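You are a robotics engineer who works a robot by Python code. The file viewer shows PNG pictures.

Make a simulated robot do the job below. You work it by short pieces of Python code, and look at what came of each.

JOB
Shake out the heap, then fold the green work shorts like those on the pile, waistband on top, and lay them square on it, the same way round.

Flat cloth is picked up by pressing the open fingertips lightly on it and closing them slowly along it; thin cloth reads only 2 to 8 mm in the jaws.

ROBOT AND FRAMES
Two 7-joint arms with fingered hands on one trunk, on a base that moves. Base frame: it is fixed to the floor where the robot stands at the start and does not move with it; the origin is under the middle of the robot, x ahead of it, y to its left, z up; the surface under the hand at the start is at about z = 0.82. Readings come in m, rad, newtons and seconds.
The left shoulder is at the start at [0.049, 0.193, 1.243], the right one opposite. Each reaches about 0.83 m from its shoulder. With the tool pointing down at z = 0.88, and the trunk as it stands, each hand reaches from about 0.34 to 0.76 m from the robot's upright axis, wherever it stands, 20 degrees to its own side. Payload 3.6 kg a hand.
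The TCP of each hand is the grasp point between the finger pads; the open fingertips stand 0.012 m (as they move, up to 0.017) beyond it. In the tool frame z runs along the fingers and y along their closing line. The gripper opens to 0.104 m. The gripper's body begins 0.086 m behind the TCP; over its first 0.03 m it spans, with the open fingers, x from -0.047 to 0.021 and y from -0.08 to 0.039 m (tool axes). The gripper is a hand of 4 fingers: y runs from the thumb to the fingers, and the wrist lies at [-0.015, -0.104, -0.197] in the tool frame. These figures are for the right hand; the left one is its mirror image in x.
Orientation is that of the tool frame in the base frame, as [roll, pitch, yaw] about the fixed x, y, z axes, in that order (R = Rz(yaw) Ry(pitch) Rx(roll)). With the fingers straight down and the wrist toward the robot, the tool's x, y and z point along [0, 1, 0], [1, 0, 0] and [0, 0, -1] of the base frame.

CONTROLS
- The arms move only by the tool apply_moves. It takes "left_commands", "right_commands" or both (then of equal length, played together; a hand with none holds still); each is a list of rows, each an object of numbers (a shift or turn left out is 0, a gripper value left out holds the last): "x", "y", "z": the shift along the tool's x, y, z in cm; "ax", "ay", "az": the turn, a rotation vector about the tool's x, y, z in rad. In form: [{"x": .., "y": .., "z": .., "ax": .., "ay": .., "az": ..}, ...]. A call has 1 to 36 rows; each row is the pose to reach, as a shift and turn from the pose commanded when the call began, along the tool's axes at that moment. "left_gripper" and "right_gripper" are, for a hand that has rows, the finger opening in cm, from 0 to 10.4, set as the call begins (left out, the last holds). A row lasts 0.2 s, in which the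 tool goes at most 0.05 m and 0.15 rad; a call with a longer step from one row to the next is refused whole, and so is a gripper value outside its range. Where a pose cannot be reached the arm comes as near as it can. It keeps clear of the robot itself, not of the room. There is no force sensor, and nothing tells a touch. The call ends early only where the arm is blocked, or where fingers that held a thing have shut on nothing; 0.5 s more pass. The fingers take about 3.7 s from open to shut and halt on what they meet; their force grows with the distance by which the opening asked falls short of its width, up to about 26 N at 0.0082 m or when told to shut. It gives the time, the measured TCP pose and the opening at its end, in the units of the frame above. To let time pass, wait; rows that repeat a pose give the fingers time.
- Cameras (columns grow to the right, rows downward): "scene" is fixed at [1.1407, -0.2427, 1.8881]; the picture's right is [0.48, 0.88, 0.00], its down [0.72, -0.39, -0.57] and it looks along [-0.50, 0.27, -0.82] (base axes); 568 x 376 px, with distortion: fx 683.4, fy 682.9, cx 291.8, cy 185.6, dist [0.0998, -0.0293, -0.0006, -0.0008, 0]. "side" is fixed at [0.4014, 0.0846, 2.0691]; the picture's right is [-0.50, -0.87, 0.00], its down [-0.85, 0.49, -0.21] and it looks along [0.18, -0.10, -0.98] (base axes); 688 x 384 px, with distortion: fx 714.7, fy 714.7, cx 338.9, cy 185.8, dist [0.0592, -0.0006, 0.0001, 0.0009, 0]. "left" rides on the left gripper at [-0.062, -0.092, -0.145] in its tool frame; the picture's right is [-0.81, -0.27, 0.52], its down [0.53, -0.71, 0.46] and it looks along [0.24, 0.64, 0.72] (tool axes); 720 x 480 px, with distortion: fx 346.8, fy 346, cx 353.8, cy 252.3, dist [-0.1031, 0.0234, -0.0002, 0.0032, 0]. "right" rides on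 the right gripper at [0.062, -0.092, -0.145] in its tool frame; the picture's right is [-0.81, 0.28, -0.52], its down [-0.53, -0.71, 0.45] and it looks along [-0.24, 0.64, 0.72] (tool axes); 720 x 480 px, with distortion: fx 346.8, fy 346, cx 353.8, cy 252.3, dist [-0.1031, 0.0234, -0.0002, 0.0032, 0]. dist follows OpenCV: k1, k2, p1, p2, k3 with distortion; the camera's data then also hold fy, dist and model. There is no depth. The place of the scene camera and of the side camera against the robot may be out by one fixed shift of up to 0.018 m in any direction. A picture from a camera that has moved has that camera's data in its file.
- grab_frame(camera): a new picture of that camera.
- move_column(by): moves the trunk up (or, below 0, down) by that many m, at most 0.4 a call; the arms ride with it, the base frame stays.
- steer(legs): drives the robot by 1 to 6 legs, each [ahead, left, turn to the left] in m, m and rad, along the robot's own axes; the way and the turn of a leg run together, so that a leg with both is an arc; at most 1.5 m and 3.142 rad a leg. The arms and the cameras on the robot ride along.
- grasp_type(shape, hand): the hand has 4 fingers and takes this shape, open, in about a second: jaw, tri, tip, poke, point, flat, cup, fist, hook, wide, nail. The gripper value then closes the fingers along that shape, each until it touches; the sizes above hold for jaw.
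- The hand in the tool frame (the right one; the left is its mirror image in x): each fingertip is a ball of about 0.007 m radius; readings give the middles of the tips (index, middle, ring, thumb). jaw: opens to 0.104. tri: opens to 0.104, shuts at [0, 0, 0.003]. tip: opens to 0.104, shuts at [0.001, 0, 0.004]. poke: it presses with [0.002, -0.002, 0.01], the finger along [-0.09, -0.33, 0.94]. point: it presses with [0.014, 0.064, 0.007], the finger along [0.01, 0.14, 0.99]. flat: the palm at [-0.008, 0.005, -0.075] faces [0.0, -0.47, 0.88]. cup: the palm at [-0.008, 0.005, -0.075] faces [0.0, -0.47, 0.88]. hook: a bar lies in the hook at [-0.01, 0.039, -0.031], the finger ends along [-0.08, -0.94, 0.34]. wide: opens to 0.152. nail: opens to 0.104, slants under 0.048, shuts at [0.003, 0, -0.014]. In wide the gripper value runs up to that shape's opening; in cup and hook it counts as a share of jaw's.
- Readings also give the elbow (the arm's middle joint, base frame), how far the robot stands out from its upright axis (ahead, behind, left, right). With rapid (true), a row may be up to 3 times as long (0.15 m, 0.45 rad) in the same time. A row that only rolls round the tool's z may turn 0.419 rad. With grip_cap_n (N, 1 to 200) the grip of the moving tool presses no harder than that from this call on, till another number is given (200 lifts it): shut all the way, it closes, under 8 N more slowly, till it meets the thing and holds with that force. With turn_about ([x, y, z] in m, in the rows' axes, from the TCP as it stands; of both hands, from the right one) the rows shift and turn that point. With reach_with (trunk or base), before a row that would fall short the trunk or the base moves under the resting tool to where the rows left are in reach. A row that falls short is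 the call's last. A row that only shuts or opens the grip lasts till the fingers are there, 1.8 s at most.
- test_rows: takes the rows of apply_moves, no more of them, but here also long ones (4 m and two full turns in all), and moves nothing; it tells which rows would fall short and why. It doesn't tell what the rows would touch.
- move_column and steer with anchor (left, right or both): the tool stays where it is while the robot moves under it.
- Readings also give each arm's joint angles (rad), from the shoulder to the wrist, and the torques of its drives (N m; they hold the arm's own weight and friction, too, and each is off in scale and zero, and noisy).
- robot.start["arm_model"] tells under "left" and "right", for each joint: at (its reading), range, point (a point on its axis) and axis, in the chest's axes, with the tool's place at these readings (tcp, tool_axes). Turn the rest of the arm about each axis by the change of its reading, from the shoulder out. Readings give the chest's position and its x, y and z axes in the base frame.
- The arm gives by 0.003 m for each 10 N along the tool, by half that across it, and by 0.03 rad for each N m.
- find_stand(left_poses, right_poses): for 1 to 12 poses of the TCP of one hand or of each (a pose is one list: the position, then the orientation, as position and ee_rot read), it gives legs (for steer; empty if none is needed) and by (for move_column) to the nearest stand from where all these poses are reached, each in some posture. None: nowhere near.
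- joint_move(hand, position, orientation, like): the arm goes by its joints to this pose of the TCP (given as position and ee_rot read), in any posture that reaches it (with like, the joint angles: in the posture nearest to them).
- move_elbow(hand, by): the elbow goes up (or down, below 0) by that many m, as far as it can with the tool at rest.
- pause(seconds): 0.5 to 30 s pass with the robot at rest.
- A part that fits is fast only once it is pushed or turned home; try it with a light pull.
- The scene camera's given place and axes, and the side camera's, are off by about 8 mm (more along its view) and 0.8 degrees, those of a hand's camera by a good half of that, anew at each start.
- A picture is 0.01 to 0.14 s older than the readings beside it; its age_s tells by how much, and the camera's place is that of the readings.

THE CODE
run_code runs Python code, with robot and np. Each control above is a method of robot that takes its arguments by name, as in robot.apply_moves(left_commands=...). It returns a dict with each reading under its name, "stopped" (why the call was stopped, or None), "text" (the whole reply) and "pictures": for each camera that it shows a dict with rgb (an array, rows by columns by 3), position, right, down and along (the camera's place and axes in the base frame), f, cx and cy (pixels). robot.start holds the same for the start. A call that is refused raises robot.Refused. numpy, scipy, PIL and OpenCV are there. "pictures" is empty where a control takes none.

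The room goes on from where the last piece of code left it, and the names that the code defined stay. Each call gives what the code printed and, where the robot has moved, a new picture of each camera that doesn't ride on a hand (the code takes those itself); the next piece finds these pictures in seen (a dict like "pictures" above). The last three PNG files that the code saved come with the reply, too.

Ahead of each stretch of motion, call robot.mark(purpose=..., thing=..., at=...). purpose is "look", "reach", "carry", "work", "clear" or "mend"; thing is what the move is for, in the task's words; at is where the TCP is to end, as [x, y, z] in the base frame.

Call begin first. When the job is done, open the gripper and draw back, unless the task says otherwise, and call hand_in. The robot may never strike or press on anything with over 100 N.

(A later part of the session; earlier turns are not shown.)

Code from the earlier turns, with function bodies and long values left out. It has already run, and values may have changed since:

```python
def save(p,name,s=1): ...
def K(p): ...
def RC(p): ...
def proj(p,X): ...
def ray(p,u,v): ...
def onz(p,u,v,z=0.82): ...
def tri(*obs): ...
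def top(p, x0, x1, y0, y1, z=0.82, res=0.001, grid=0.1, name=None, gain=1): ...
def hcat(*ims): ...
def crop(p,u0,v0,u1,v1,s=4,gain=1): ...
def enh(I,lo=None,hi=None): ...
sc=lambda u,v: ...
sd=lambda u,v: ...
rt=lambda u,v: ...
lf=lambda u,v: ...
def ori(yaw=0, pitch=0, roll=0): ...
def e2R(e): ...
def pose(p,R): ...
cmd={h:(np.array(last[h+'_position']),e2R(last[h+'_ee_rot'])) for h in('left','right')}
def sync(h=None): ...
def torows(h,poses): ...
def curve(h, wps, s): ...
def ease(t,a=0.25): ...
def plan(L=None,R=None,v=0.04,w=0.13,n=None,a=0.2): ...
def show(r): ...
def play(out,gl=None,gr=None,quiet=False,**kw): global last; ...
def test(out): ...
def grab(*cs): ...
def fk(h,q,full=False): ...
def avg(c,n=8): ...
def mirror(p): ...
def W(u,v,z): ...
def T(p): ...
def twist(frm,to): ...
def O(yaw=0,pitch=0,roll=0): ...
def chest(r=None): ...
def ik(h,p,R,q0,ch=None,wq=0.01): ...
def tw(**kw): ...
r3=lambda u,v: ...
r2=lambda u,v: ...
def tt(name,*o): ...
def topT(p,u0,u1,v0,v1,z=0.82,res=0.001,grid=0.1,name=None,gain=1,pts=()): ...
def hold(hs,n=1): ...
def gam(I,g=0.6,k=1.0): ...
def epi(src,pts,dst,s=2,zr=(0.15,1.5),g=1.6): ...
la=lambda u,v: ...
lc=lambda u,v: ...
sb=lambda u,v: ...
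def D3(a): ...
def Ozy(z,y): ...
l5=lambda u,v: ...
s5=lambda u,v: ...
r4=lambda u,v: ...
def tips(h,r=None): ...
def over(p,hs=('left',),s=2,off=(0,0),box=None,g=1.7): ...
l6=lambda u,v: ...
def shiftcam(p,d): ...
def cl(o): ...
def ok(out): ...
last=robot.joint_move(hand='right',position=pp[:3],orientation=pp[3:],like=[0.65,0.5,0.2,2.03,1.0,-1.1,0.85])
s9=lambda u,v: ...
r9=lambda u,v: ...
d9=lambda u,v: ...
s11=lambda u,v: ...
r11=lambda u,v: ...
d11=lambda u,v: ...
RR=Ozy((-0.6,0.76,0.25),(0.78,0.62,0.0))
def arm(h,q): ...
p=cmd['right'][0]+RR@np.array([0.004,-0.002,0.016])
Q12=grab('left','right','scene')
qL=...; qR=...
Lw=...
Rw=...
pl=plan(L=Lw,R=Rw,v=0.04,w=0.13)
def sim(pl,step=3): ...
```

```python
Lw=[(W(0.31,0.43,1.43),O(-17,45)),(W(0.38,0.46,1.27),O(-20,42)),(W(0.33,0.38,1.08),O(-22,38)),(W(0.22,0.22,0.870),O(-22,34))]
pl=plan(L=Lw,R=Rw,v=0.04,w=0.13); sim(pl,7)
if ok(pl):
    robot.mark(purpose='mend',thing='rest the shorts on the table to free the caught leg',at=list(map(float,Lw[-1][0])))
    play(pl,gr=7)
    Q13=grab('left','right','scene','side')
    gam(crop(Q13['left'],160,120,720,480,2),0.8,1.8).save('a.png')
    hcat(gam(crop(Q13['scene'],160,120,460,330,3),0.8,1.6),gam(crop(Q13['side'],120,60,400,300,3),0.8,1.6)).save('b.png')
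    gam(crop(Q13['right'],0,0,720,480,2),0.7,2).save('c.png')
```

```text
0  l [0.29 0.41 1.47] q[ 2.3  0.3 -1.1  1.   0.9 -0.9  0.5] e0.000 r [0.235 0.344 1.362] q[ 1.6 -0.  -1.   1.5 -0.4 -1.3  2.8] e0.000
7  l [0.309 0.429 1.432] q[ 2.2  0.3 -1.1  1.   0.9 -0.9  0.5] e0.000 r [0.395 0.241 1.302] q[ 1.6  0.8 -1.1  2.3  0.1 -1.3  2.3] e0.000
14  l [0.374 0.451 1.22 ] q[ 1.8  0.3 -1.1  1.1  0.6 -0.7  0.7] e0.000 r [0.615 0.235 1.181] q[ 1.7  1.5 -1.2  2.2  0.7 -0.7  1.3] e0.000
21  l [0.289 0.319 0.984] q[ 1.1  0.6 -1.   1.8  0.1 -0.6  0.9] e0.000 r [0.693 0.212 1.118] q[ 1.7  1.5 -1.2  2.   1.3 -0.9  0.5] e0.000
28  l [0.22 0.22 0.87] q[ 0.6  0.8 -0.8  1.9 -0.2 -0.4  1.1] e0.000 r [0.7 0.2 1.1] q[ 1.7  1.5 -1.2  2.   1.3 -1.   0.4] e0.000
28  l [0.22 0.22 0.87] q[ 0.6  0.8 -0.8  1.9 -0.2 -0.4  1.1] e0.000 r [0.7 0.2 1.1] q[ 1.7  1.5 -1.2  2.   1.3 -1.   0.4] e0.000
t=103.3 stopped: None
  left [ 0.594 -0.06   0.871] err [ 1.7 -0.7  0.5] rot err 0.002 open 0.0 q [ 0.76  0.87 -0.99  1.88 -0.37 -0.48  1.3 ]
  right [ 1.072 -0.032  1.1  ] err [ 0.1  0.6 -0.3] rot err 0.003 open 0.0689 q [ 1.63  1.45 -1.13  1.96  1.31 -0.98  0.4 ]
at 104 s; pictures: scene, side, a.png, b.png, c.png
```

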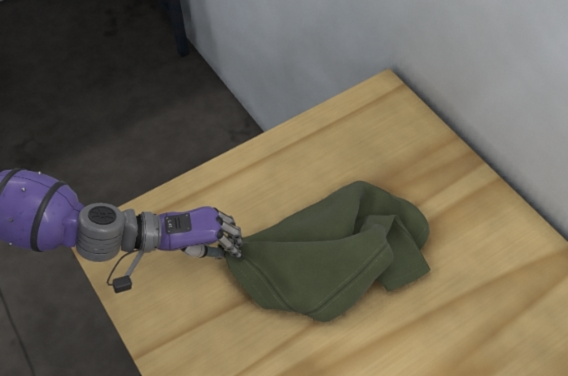

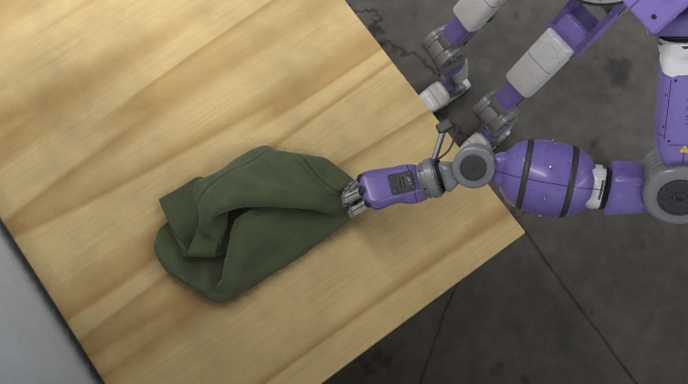

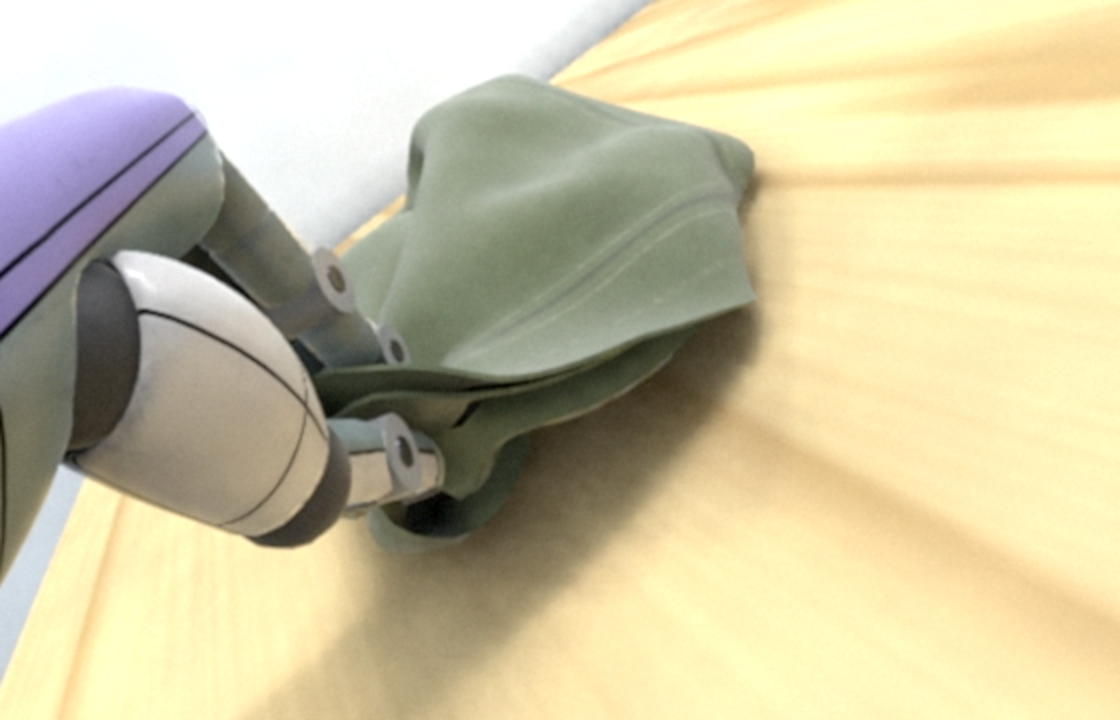

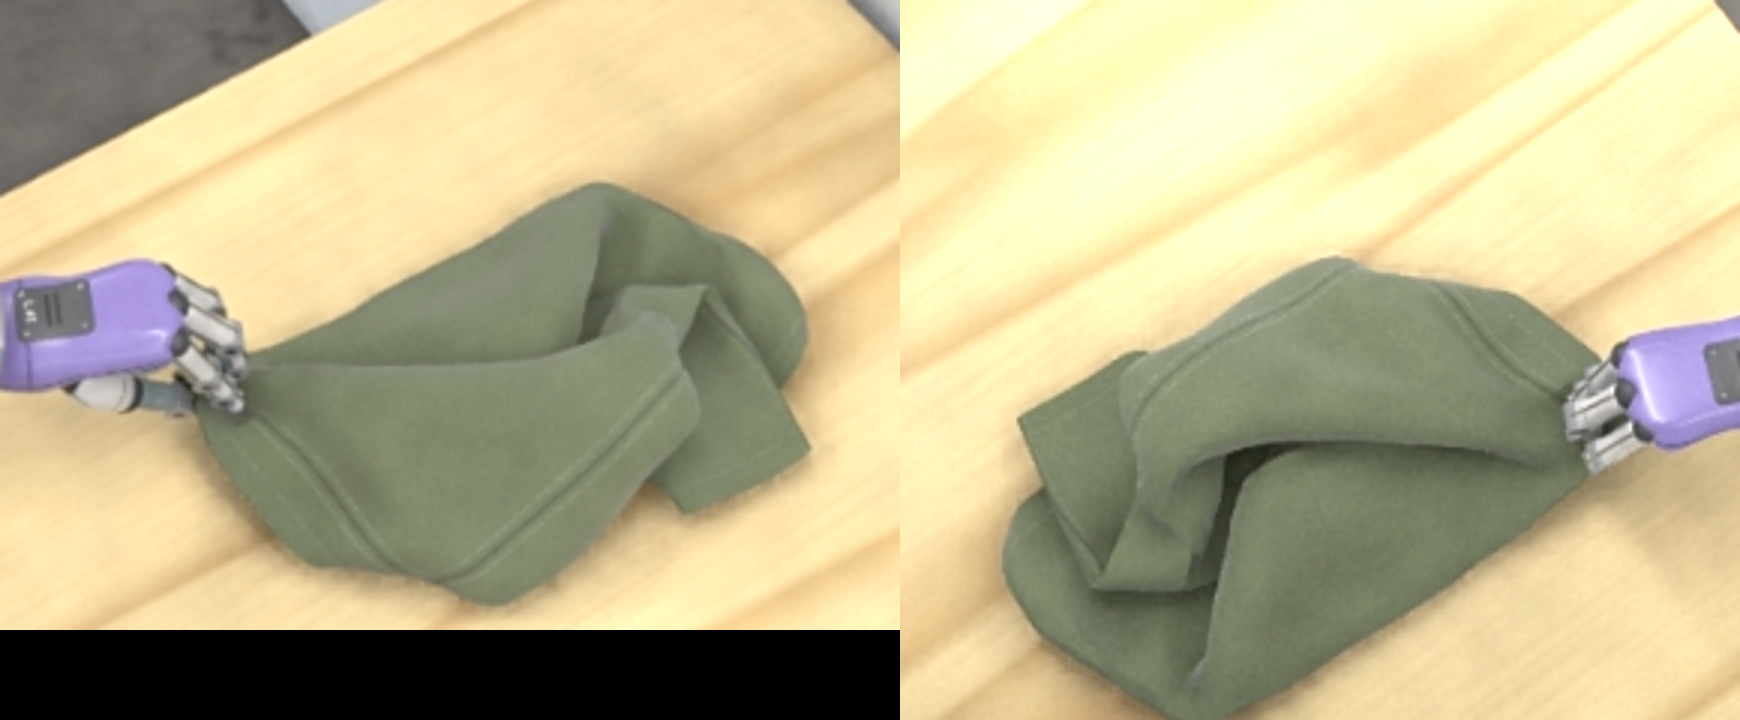

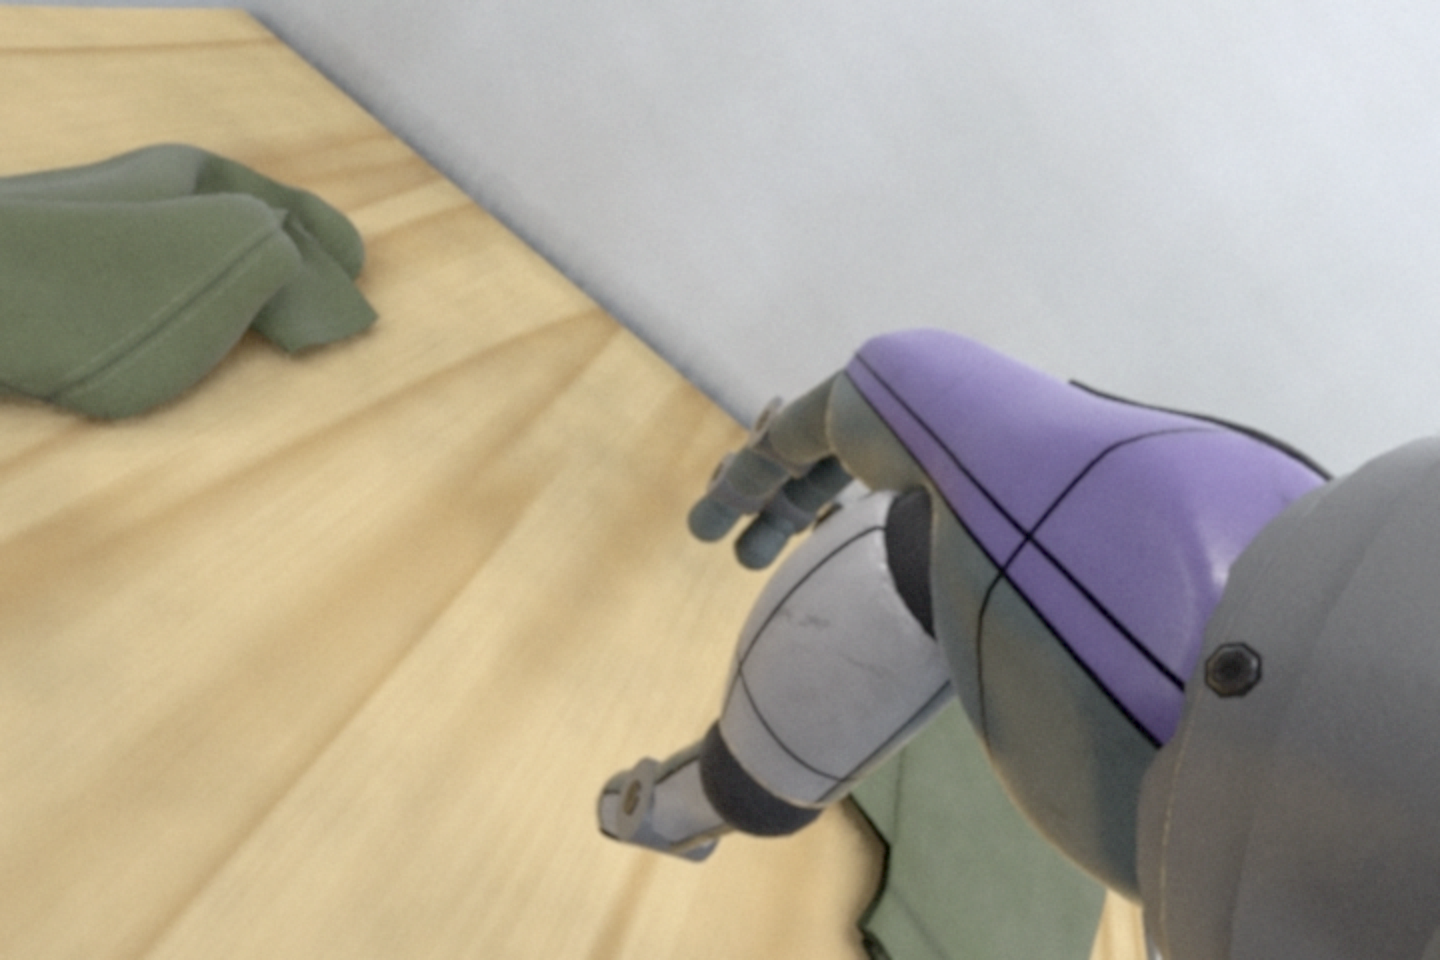

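```python
pl=plan(L=[(W(0.224,0.23,0.874),O(-22,36))],n=3); pl['left']+=[pl['left'][-1]]*2
play(pl,gl=2.0)
Q13=grab('left','scene')
gam(crop(Q13['left'],260,220,600,450,4),0.8,1.9).save('a.png');gam(crop(Q13['scene'],180,190,330,330,6),0.8,1.7).save('b.png')
print(last['left_fingertips'])
```

```text
t=104.6 stopped: None
  left [ 0.596 -0.049  0.874] err [ 1.5 -0.8  0.2] rot err 0.006 open 0.0225 q [ 0.75  0.83 -0.96  1.84 -0.42 -0.45  1.32]
  right [ 1.071 -0.032  1.1  ] err [-0.1  0.5 -0.2] rot err 0.004 open 0.0689 q [ 1.63  1.45 -1.13  1.96  1.31 -0.98  0.4 ]
[[-0.0055, 0.0166, 0.0045], [0.0107, 0.0178, 0.0037], [0.0273, 0.0181, 0.0009], [0.0003, -0.0173, 0.0033]]
at 105 s; pictures: scene, side, a.png, b.png
```

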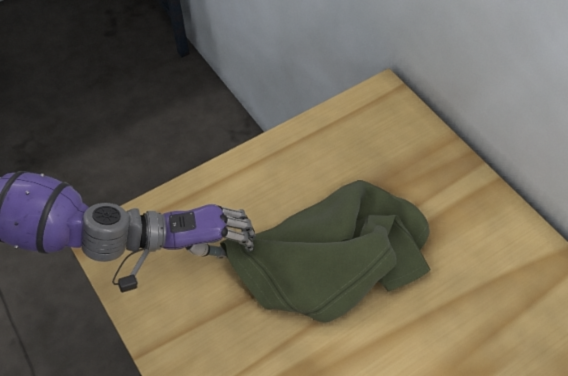

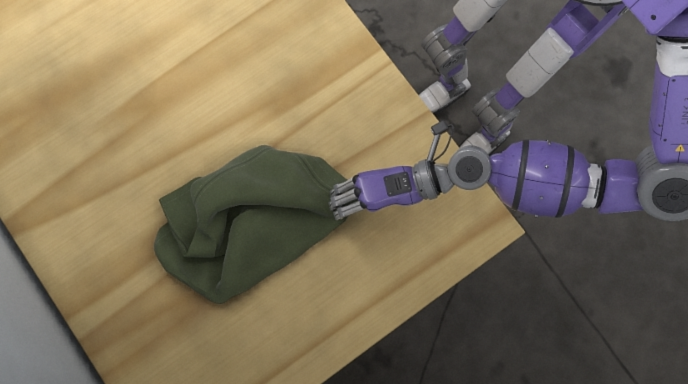

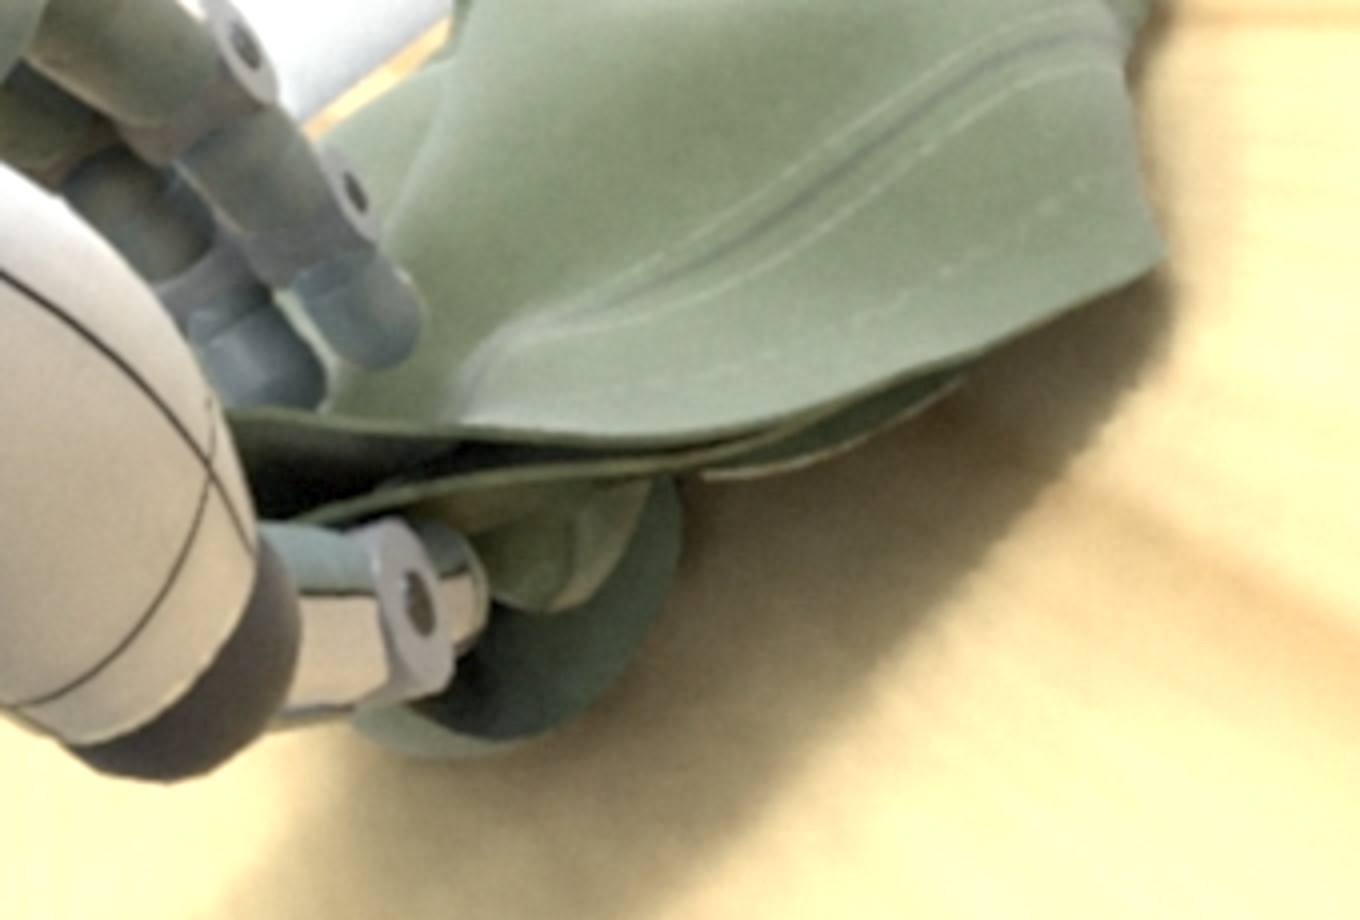

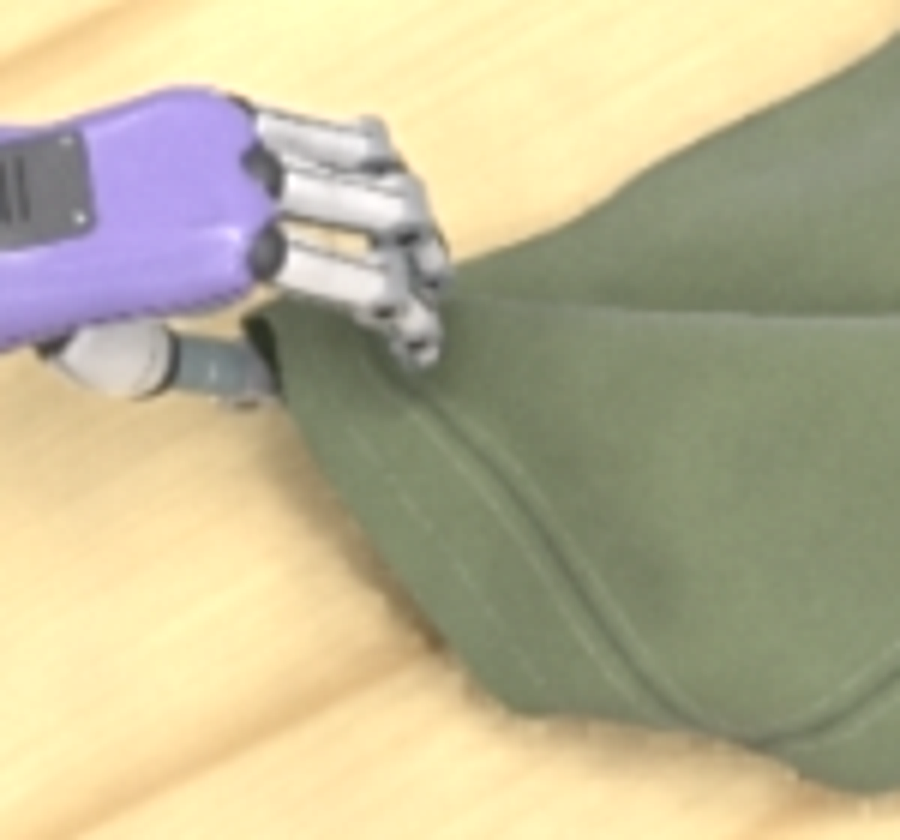

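```python
p=cmd['left'][0]+np.array([0,0,0.016])+cmd['left'][1]@np.array([0,0.002,0.002])
play(plan(L=[(p,O(-22,42))],n=3))
Q13=grab('left','scene')
gam(crop(Q13['left'],260,220,600,450,4),0.7,2.4).save('a.png');gam(crop(Q13['scene'],180,190,330,330,6),0.8,1.7).save('b.png')
```

```text
t=106.0 stopped: None
  left [ 0.597 -0.046  0.89 ] err [ 1.4 -0.5  0.5] rot err 0.002 open 0.0211 q [ 0.63  0.78 -0.81  1.85 -0.6  -0.37  1.39]
  right [ 1.072 -0.032  1.1  ] err [-0.   0.5 -0.2] rot err 0.004 open 0.0689 q [ 1.63  1.45 -1.13  1.96  1.31 -0.98  0.4 ]
at 106 s; pictures: scene, side, a.png, b.png
```

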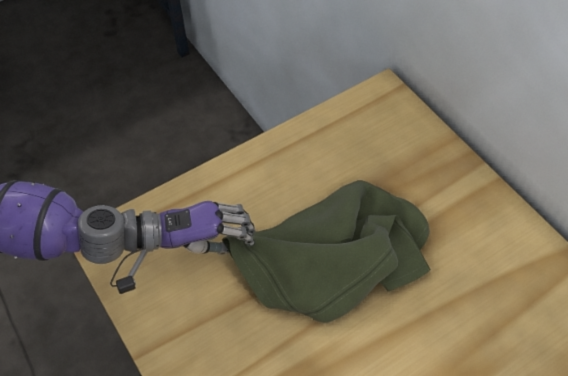

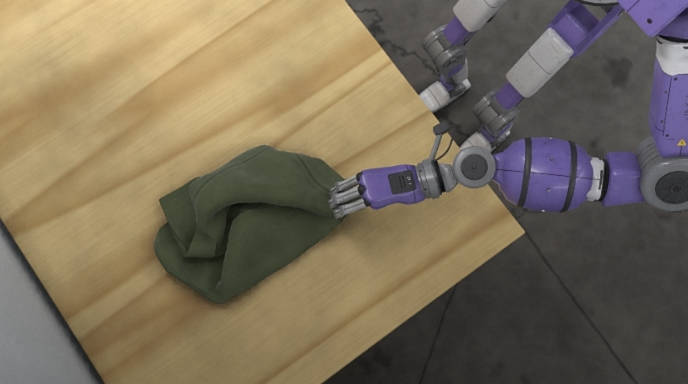

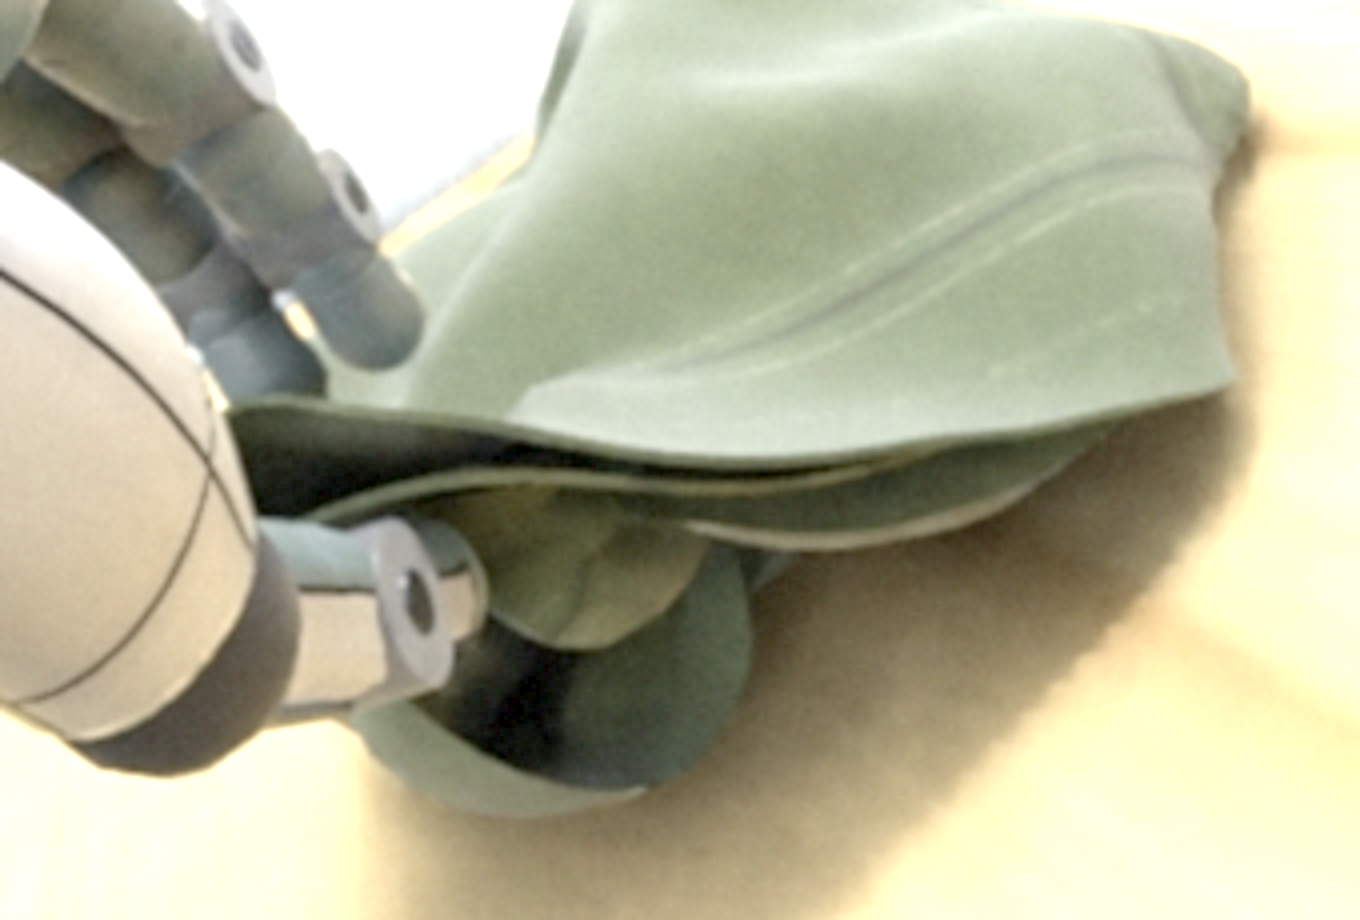

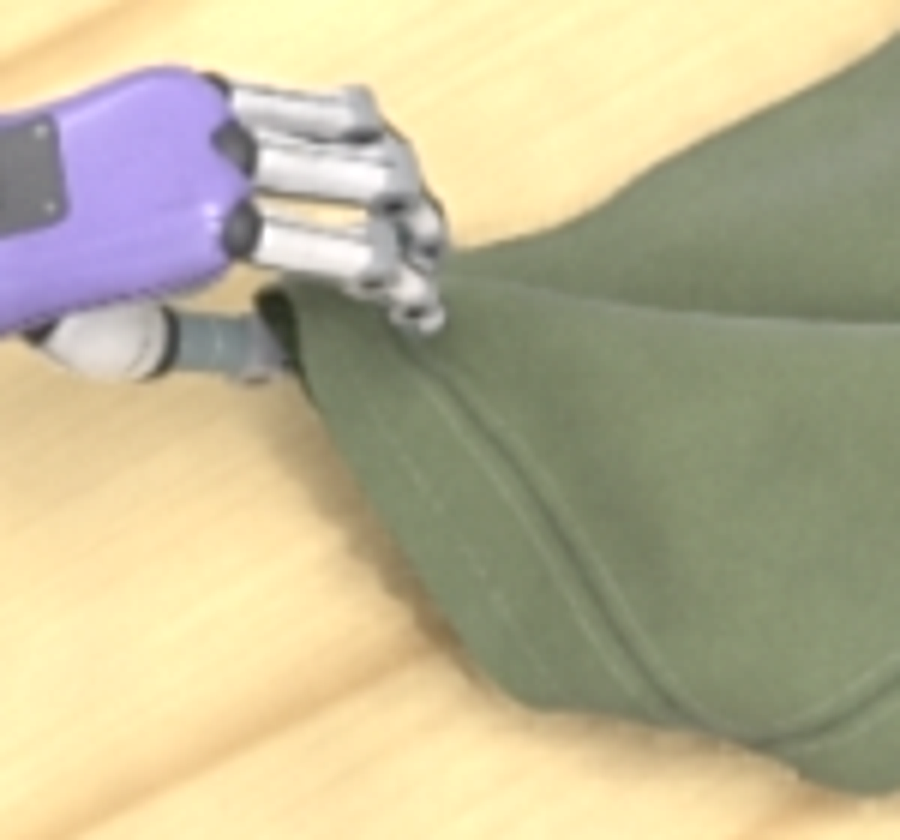

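```python
play(hold(['left'],1),gl=0)
print(last['left_fingertips'])
robot.mark(purpose='work',thing='shake out the heap: lift the shorts by one side of the waistband',at=list(map(float,W(0.27,0.36,1.5))))
pl=plan(L=[(W(0.235,0.26,0.99),O(-22,40))],v=0.03)
play(pl)
Q13=grab('left','scene')
gam(crop(Q13['left'],200,200,720,480,3),0.7,2.2).save('a.png');gam(crop(Q13['scene'],180,130,440,330,4),0.8,1.7).save('b.png')
```

```text
t=107.6 stopped: None
  left [ 0.597 -0.046  0.89 ] err [ 1.4 -0.5  0.6] rot err 0.002 open 0.0 q [ 0.63  0.78 -0.81  1.85 -0.6  -0.37  1.39]
  right [ 1.072 -0.032  1.1  ] err [-0.   0.5 -0.2] rot err 0.004 open 0.0689 q [ 1.63  1.45 -1.13  1.96  1.31 -0.98  0.4 ]
[[-0.0056, 0.0055, 0.005], [0.0101, 0.0052, 0.0047], [0.0276, 0.0007, 0.0001], [-0.0004, -0.0102, 0.0031]]
t=109.1 stopped: None
  left [ 0.604 -0.018  0.99 ] err [ 1.  -0.3 -0.2] rot err 0.006 open 0.0 q [ 1.02  0.91 -1.02  2.01 -0.13 -0.6   1.21]
  right [ 1.072 -0.032  1.1  ] err [-0.   0.6 -0.4] rot err 0.004 open 0.0689 q [ 1.63  1.45 -1.13  1.96  1.31 -0.98  0.4 ]
at 109 s; pictures: scene, side, a.png, b.png
```

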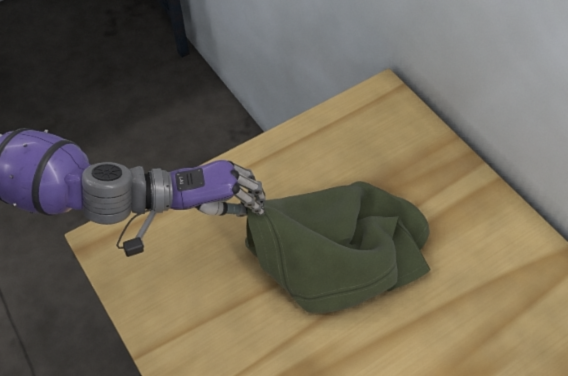

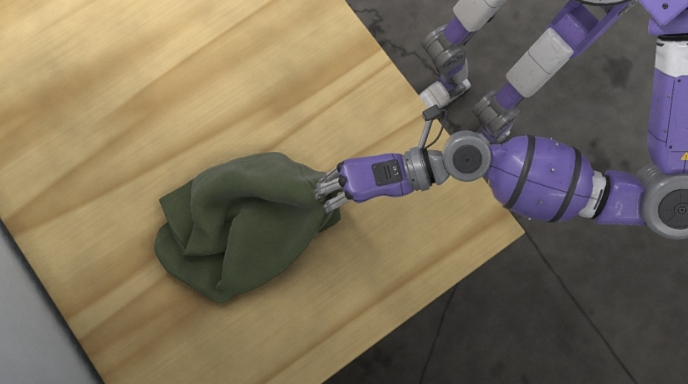

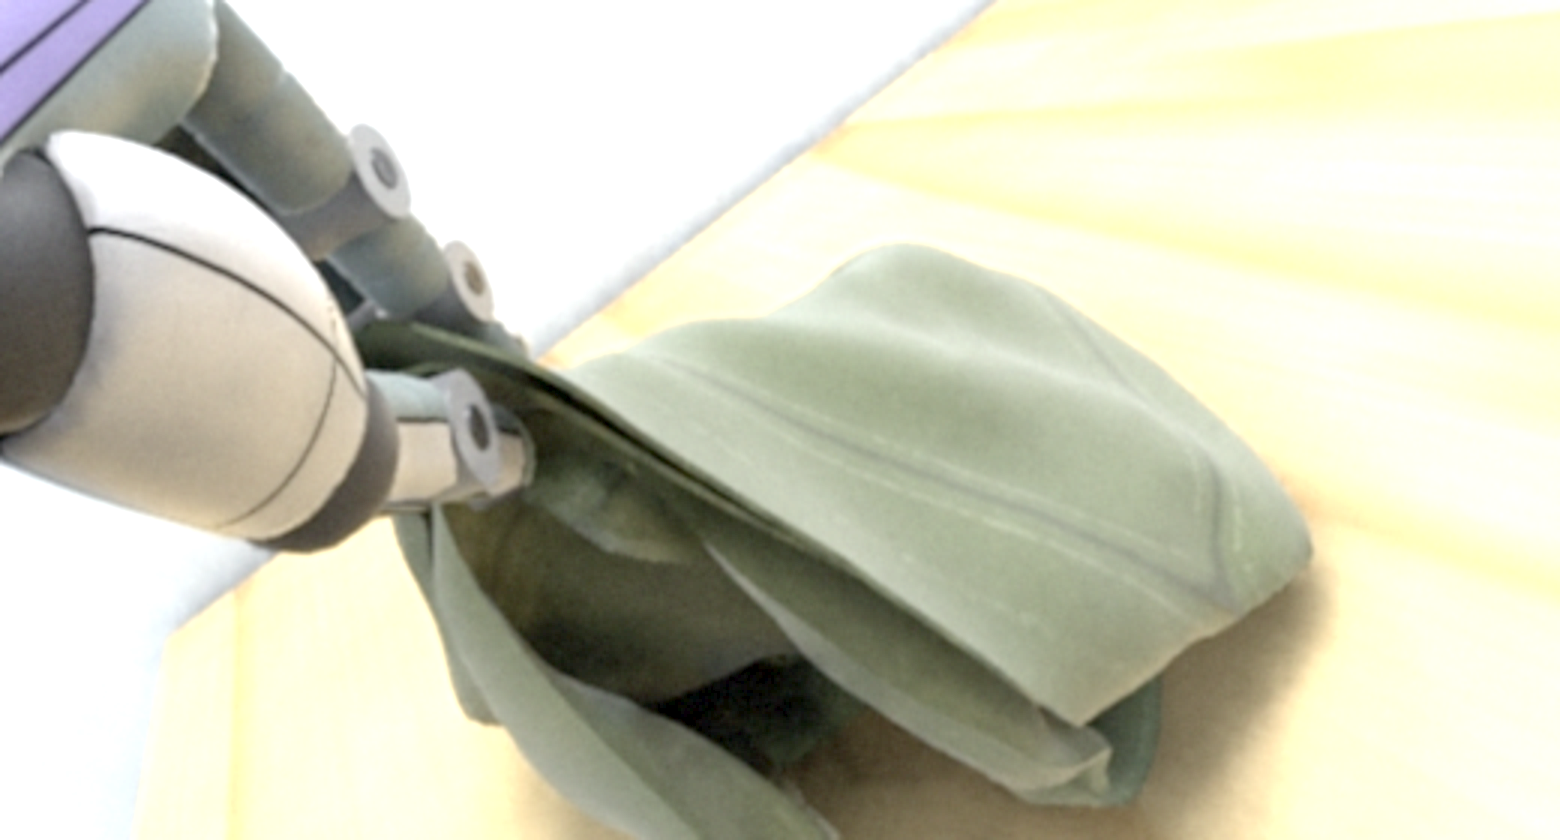

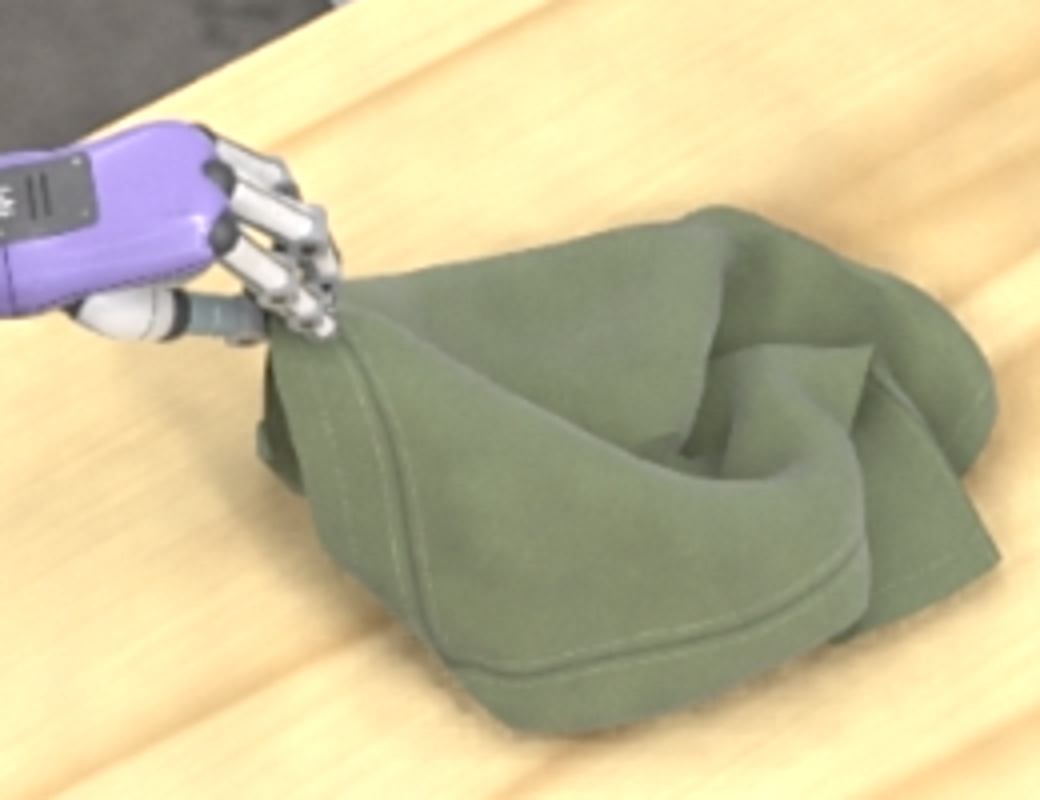

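```python
Q14={c:avg(c,5) for c in('left','side','scene','right')}
gam(crop(Q14['left'],290,290,480,480,7),0.6,3.0).save('a.png')
gam(crop(Q14['side'],260,130,380,260,8),0.7,2).save('b.png')
gam(crop(Q14['right'],0,40,220,240,5),0.7,2).save('c.png')
```

```text
at 110 s; pictures: a.png, b.png, c.png
```

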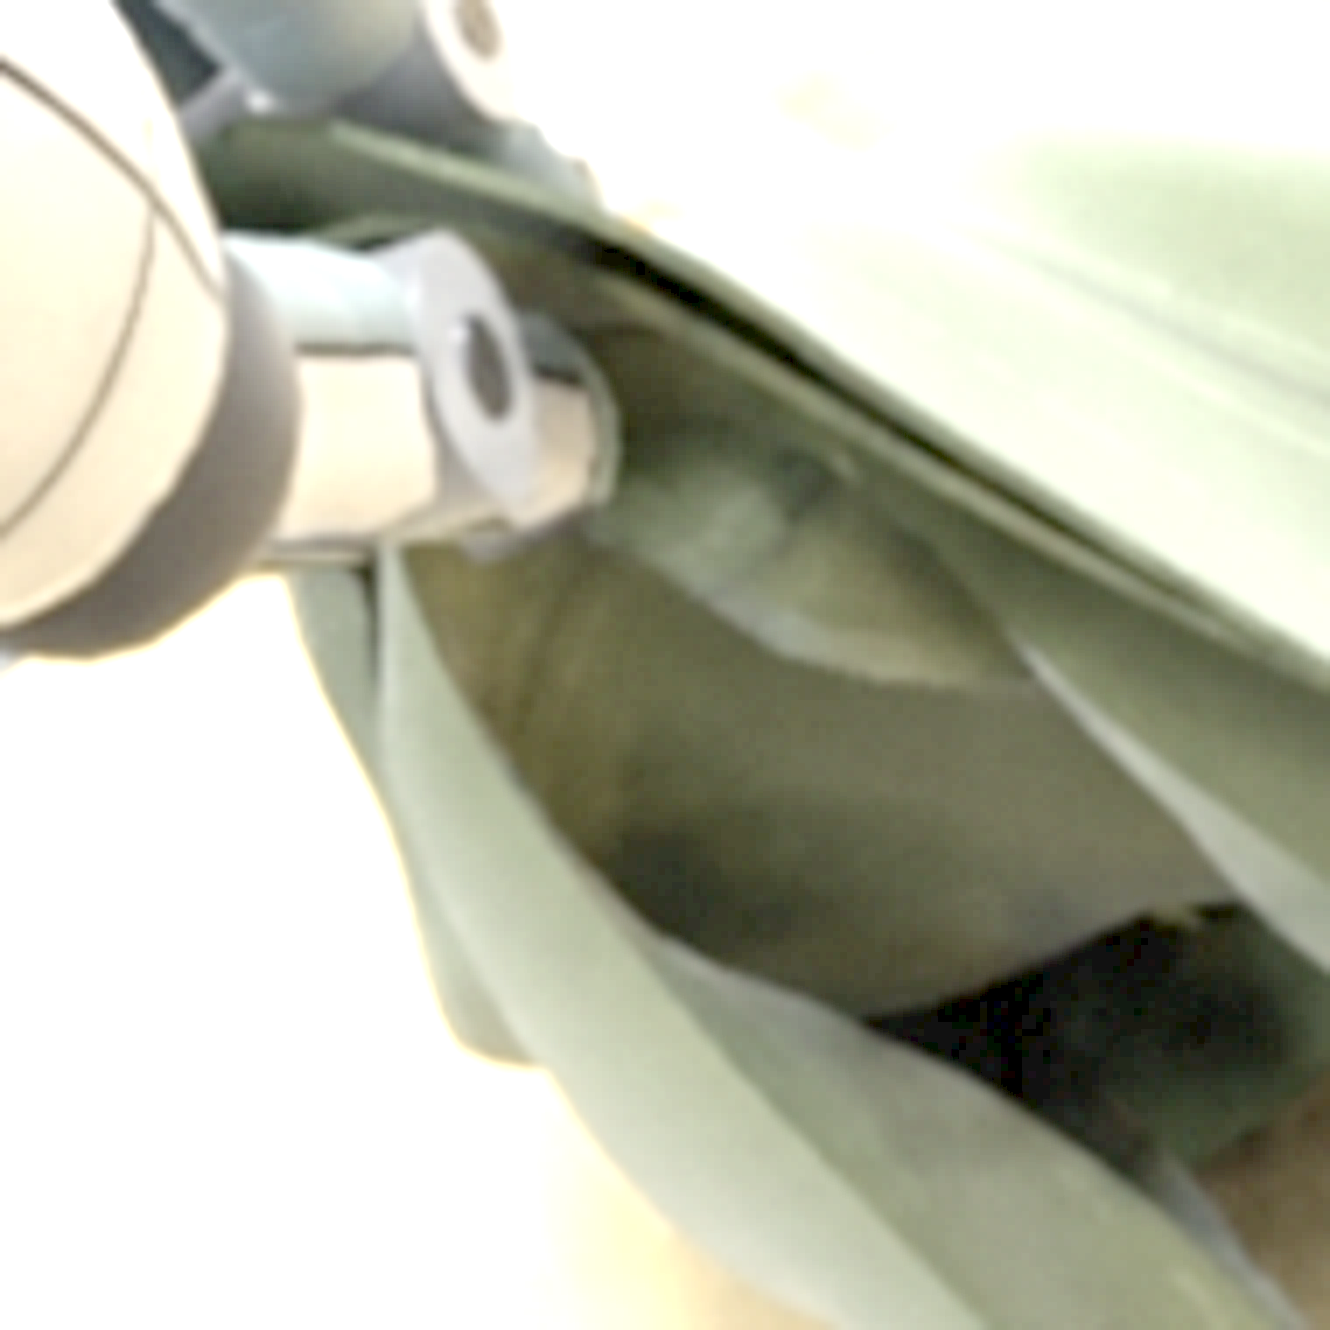

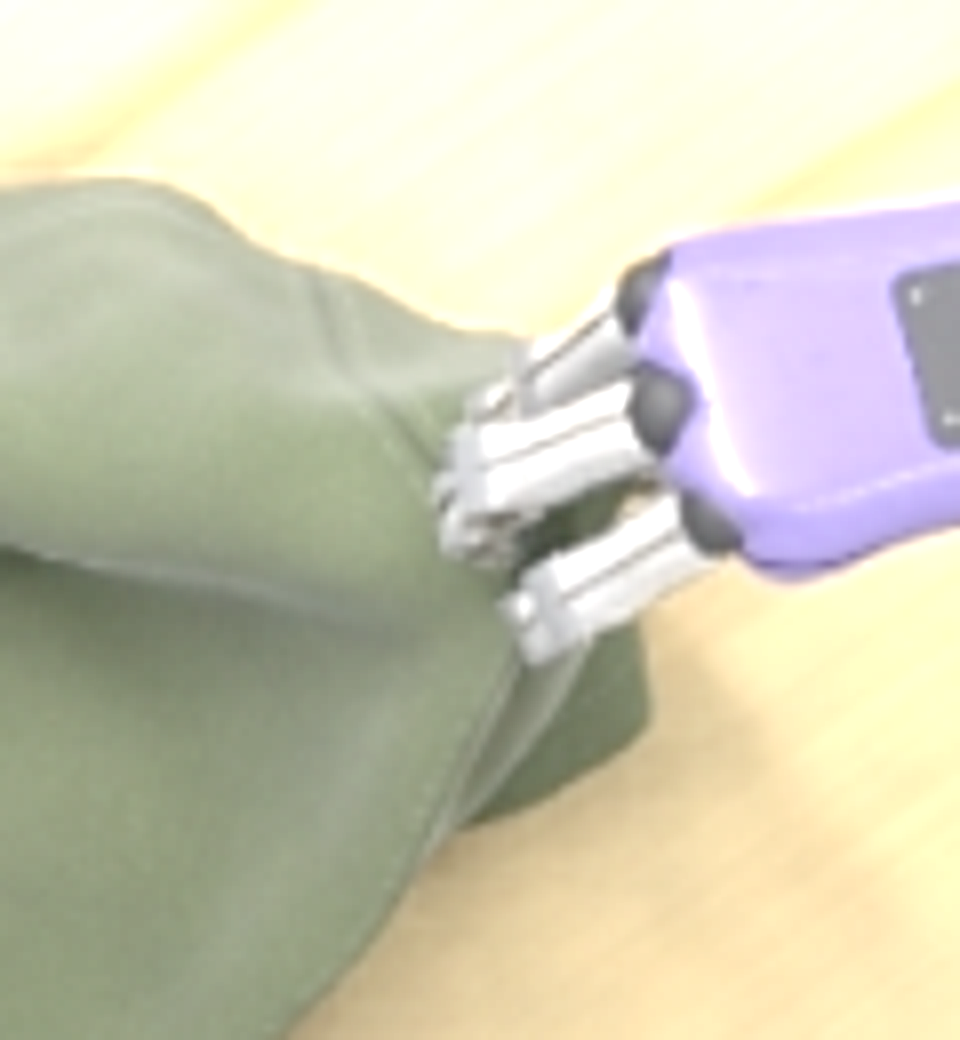

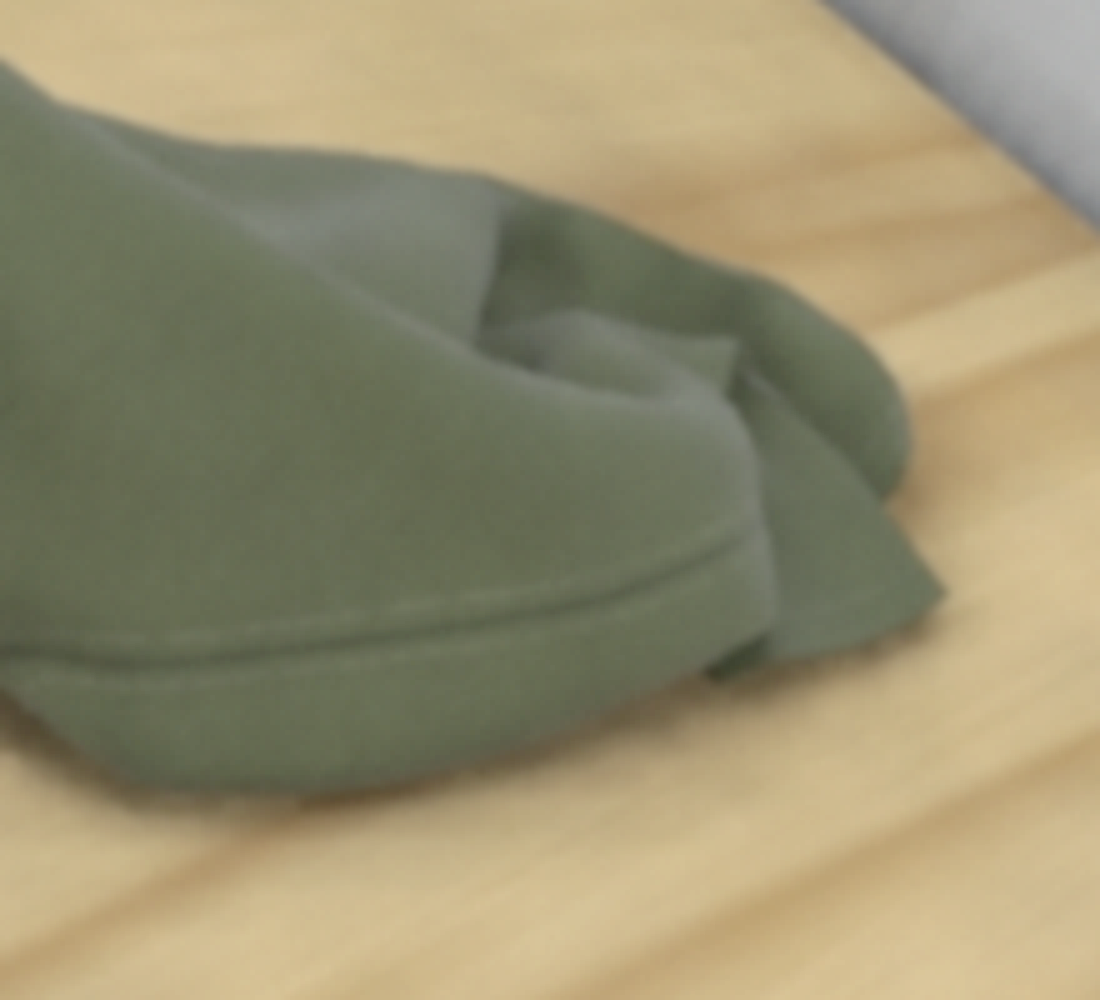

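```python
hcat(topT(Q14['side'],0.05,0.55,0.15,0.7,z=0.83,res=0.0006,grid=0.05,gain=1.7),topT(Q14['scene'],0.05,0.55,0.15,0.7,z=0.83,res=0.0006,grid=0.05,gain=1.7)).save('a.png')
s=lambda u,v:(Q14['scene'],180+u/4-0.375,130+v/4-0.375)
r=lambda u,v:(Q14['right'],u/5-0.4,40+v/5-0.4)
tt('flat corner',s(1000,558),r(945,595),(Q14['side'],159.5,198.5))
tt('ridge peak',s(872,347),r(738,340),(Q14['side'],186,254))
```

```text
flat corner [0.419 0.495 0.828] [1.2 5.6 6.1]
ridge peak [0.309 0.51  0.84 ] [1.3 4.5 3.9]
at 110 s; pictures: a.png
```

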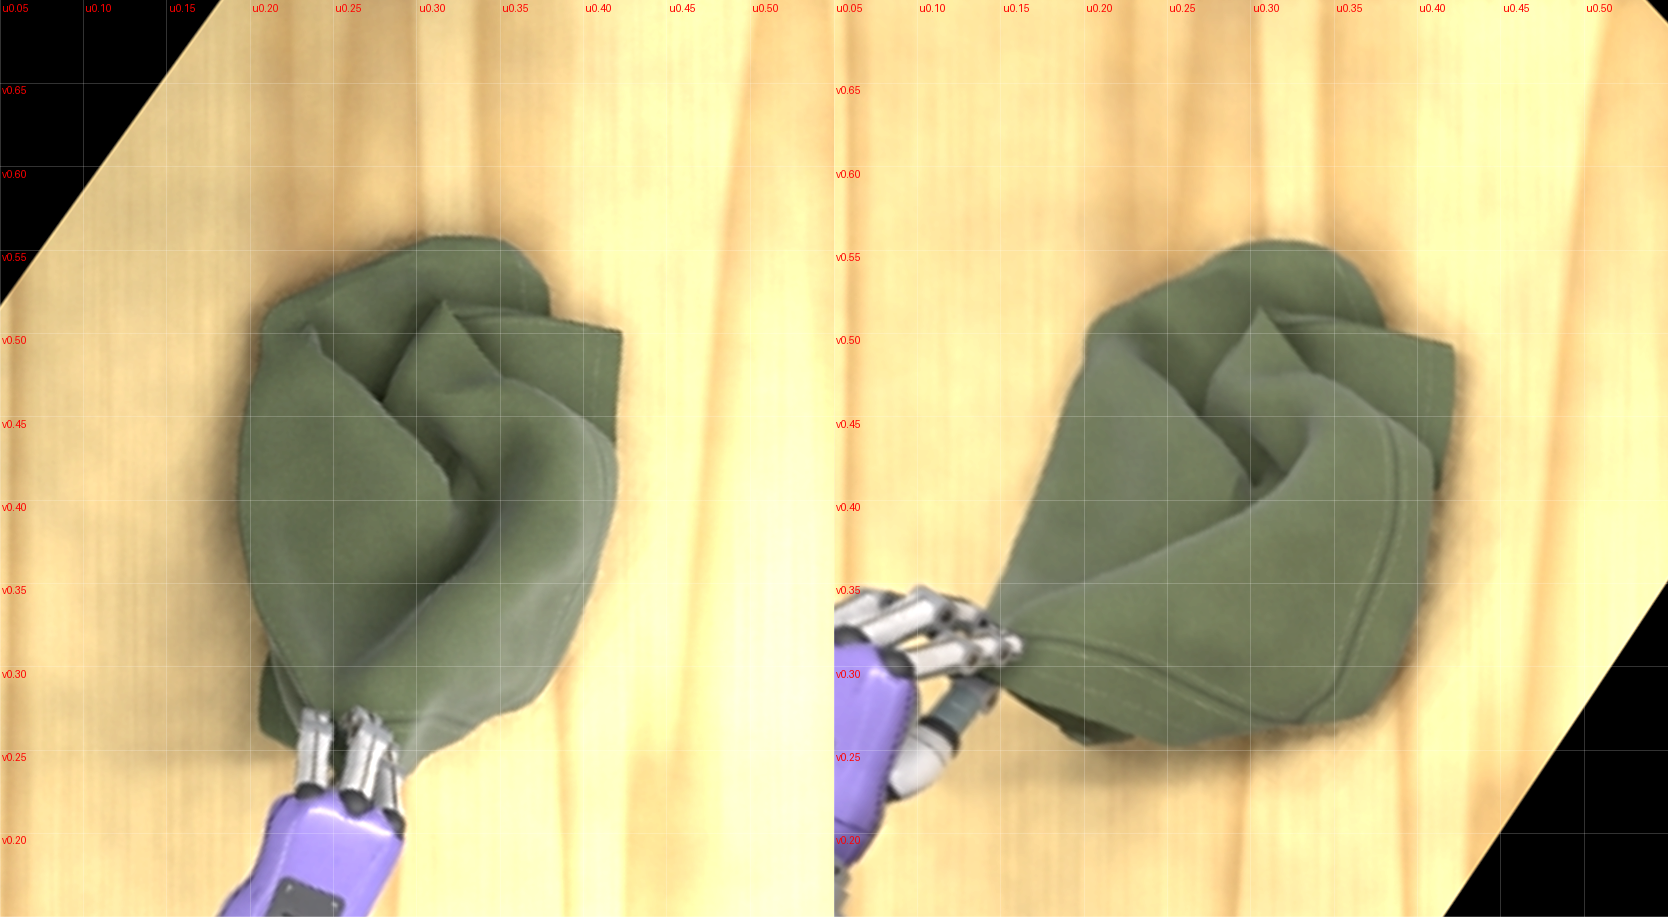

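```python
robot.mark(purpose='mend',thing='free the caught leg and grip the waistband anew',at=list(map(float,W(0.224,0.228,0.868))))
Rl=O(-22,36)
pl=plan(L=[(W(0.222,0.226,0.868),Rl)],v=0.03)
if ok(pl):
    play(pl,quiet=True)
    pl=plan(L=[(W(0.207,0.186,0.872),Rl)],v=0.012); pl['left']=[cmd['left']]*3+pl['left']
    play(pl,gl=3.6)
    Q15=grab('left','scene','side')
    gam(crop(Q15['left'],260,180,620,450,4),0.7,2.2).save('a.png');hcat(gam(crop(Q15['scene'],180,190,330,330,5),0.8,1.7),gam(crop(Q15['side'],270,130,420,270,5),0.8,1.7)).save('b.png')
```

```text
t=114.9 stopped: None
  left [ 0.584 -0.095  0.873] err [ 1.3 -0.6  0.7] rot err 0.003 open 0.0367 q [ 0.57  0.92 -0.86  1.97 -0.52 -0.45  1.37]
  right [ 1.072 -0.032  1.1  ] err [-0.   0.4  0. ] rot err 0.004 open 0.0689 q [ 1.63  1.45 -1.13  1.96  1.31 -0.98  0.4 ]
at 115 s; pictures: scene, side, a.png, b.png
```

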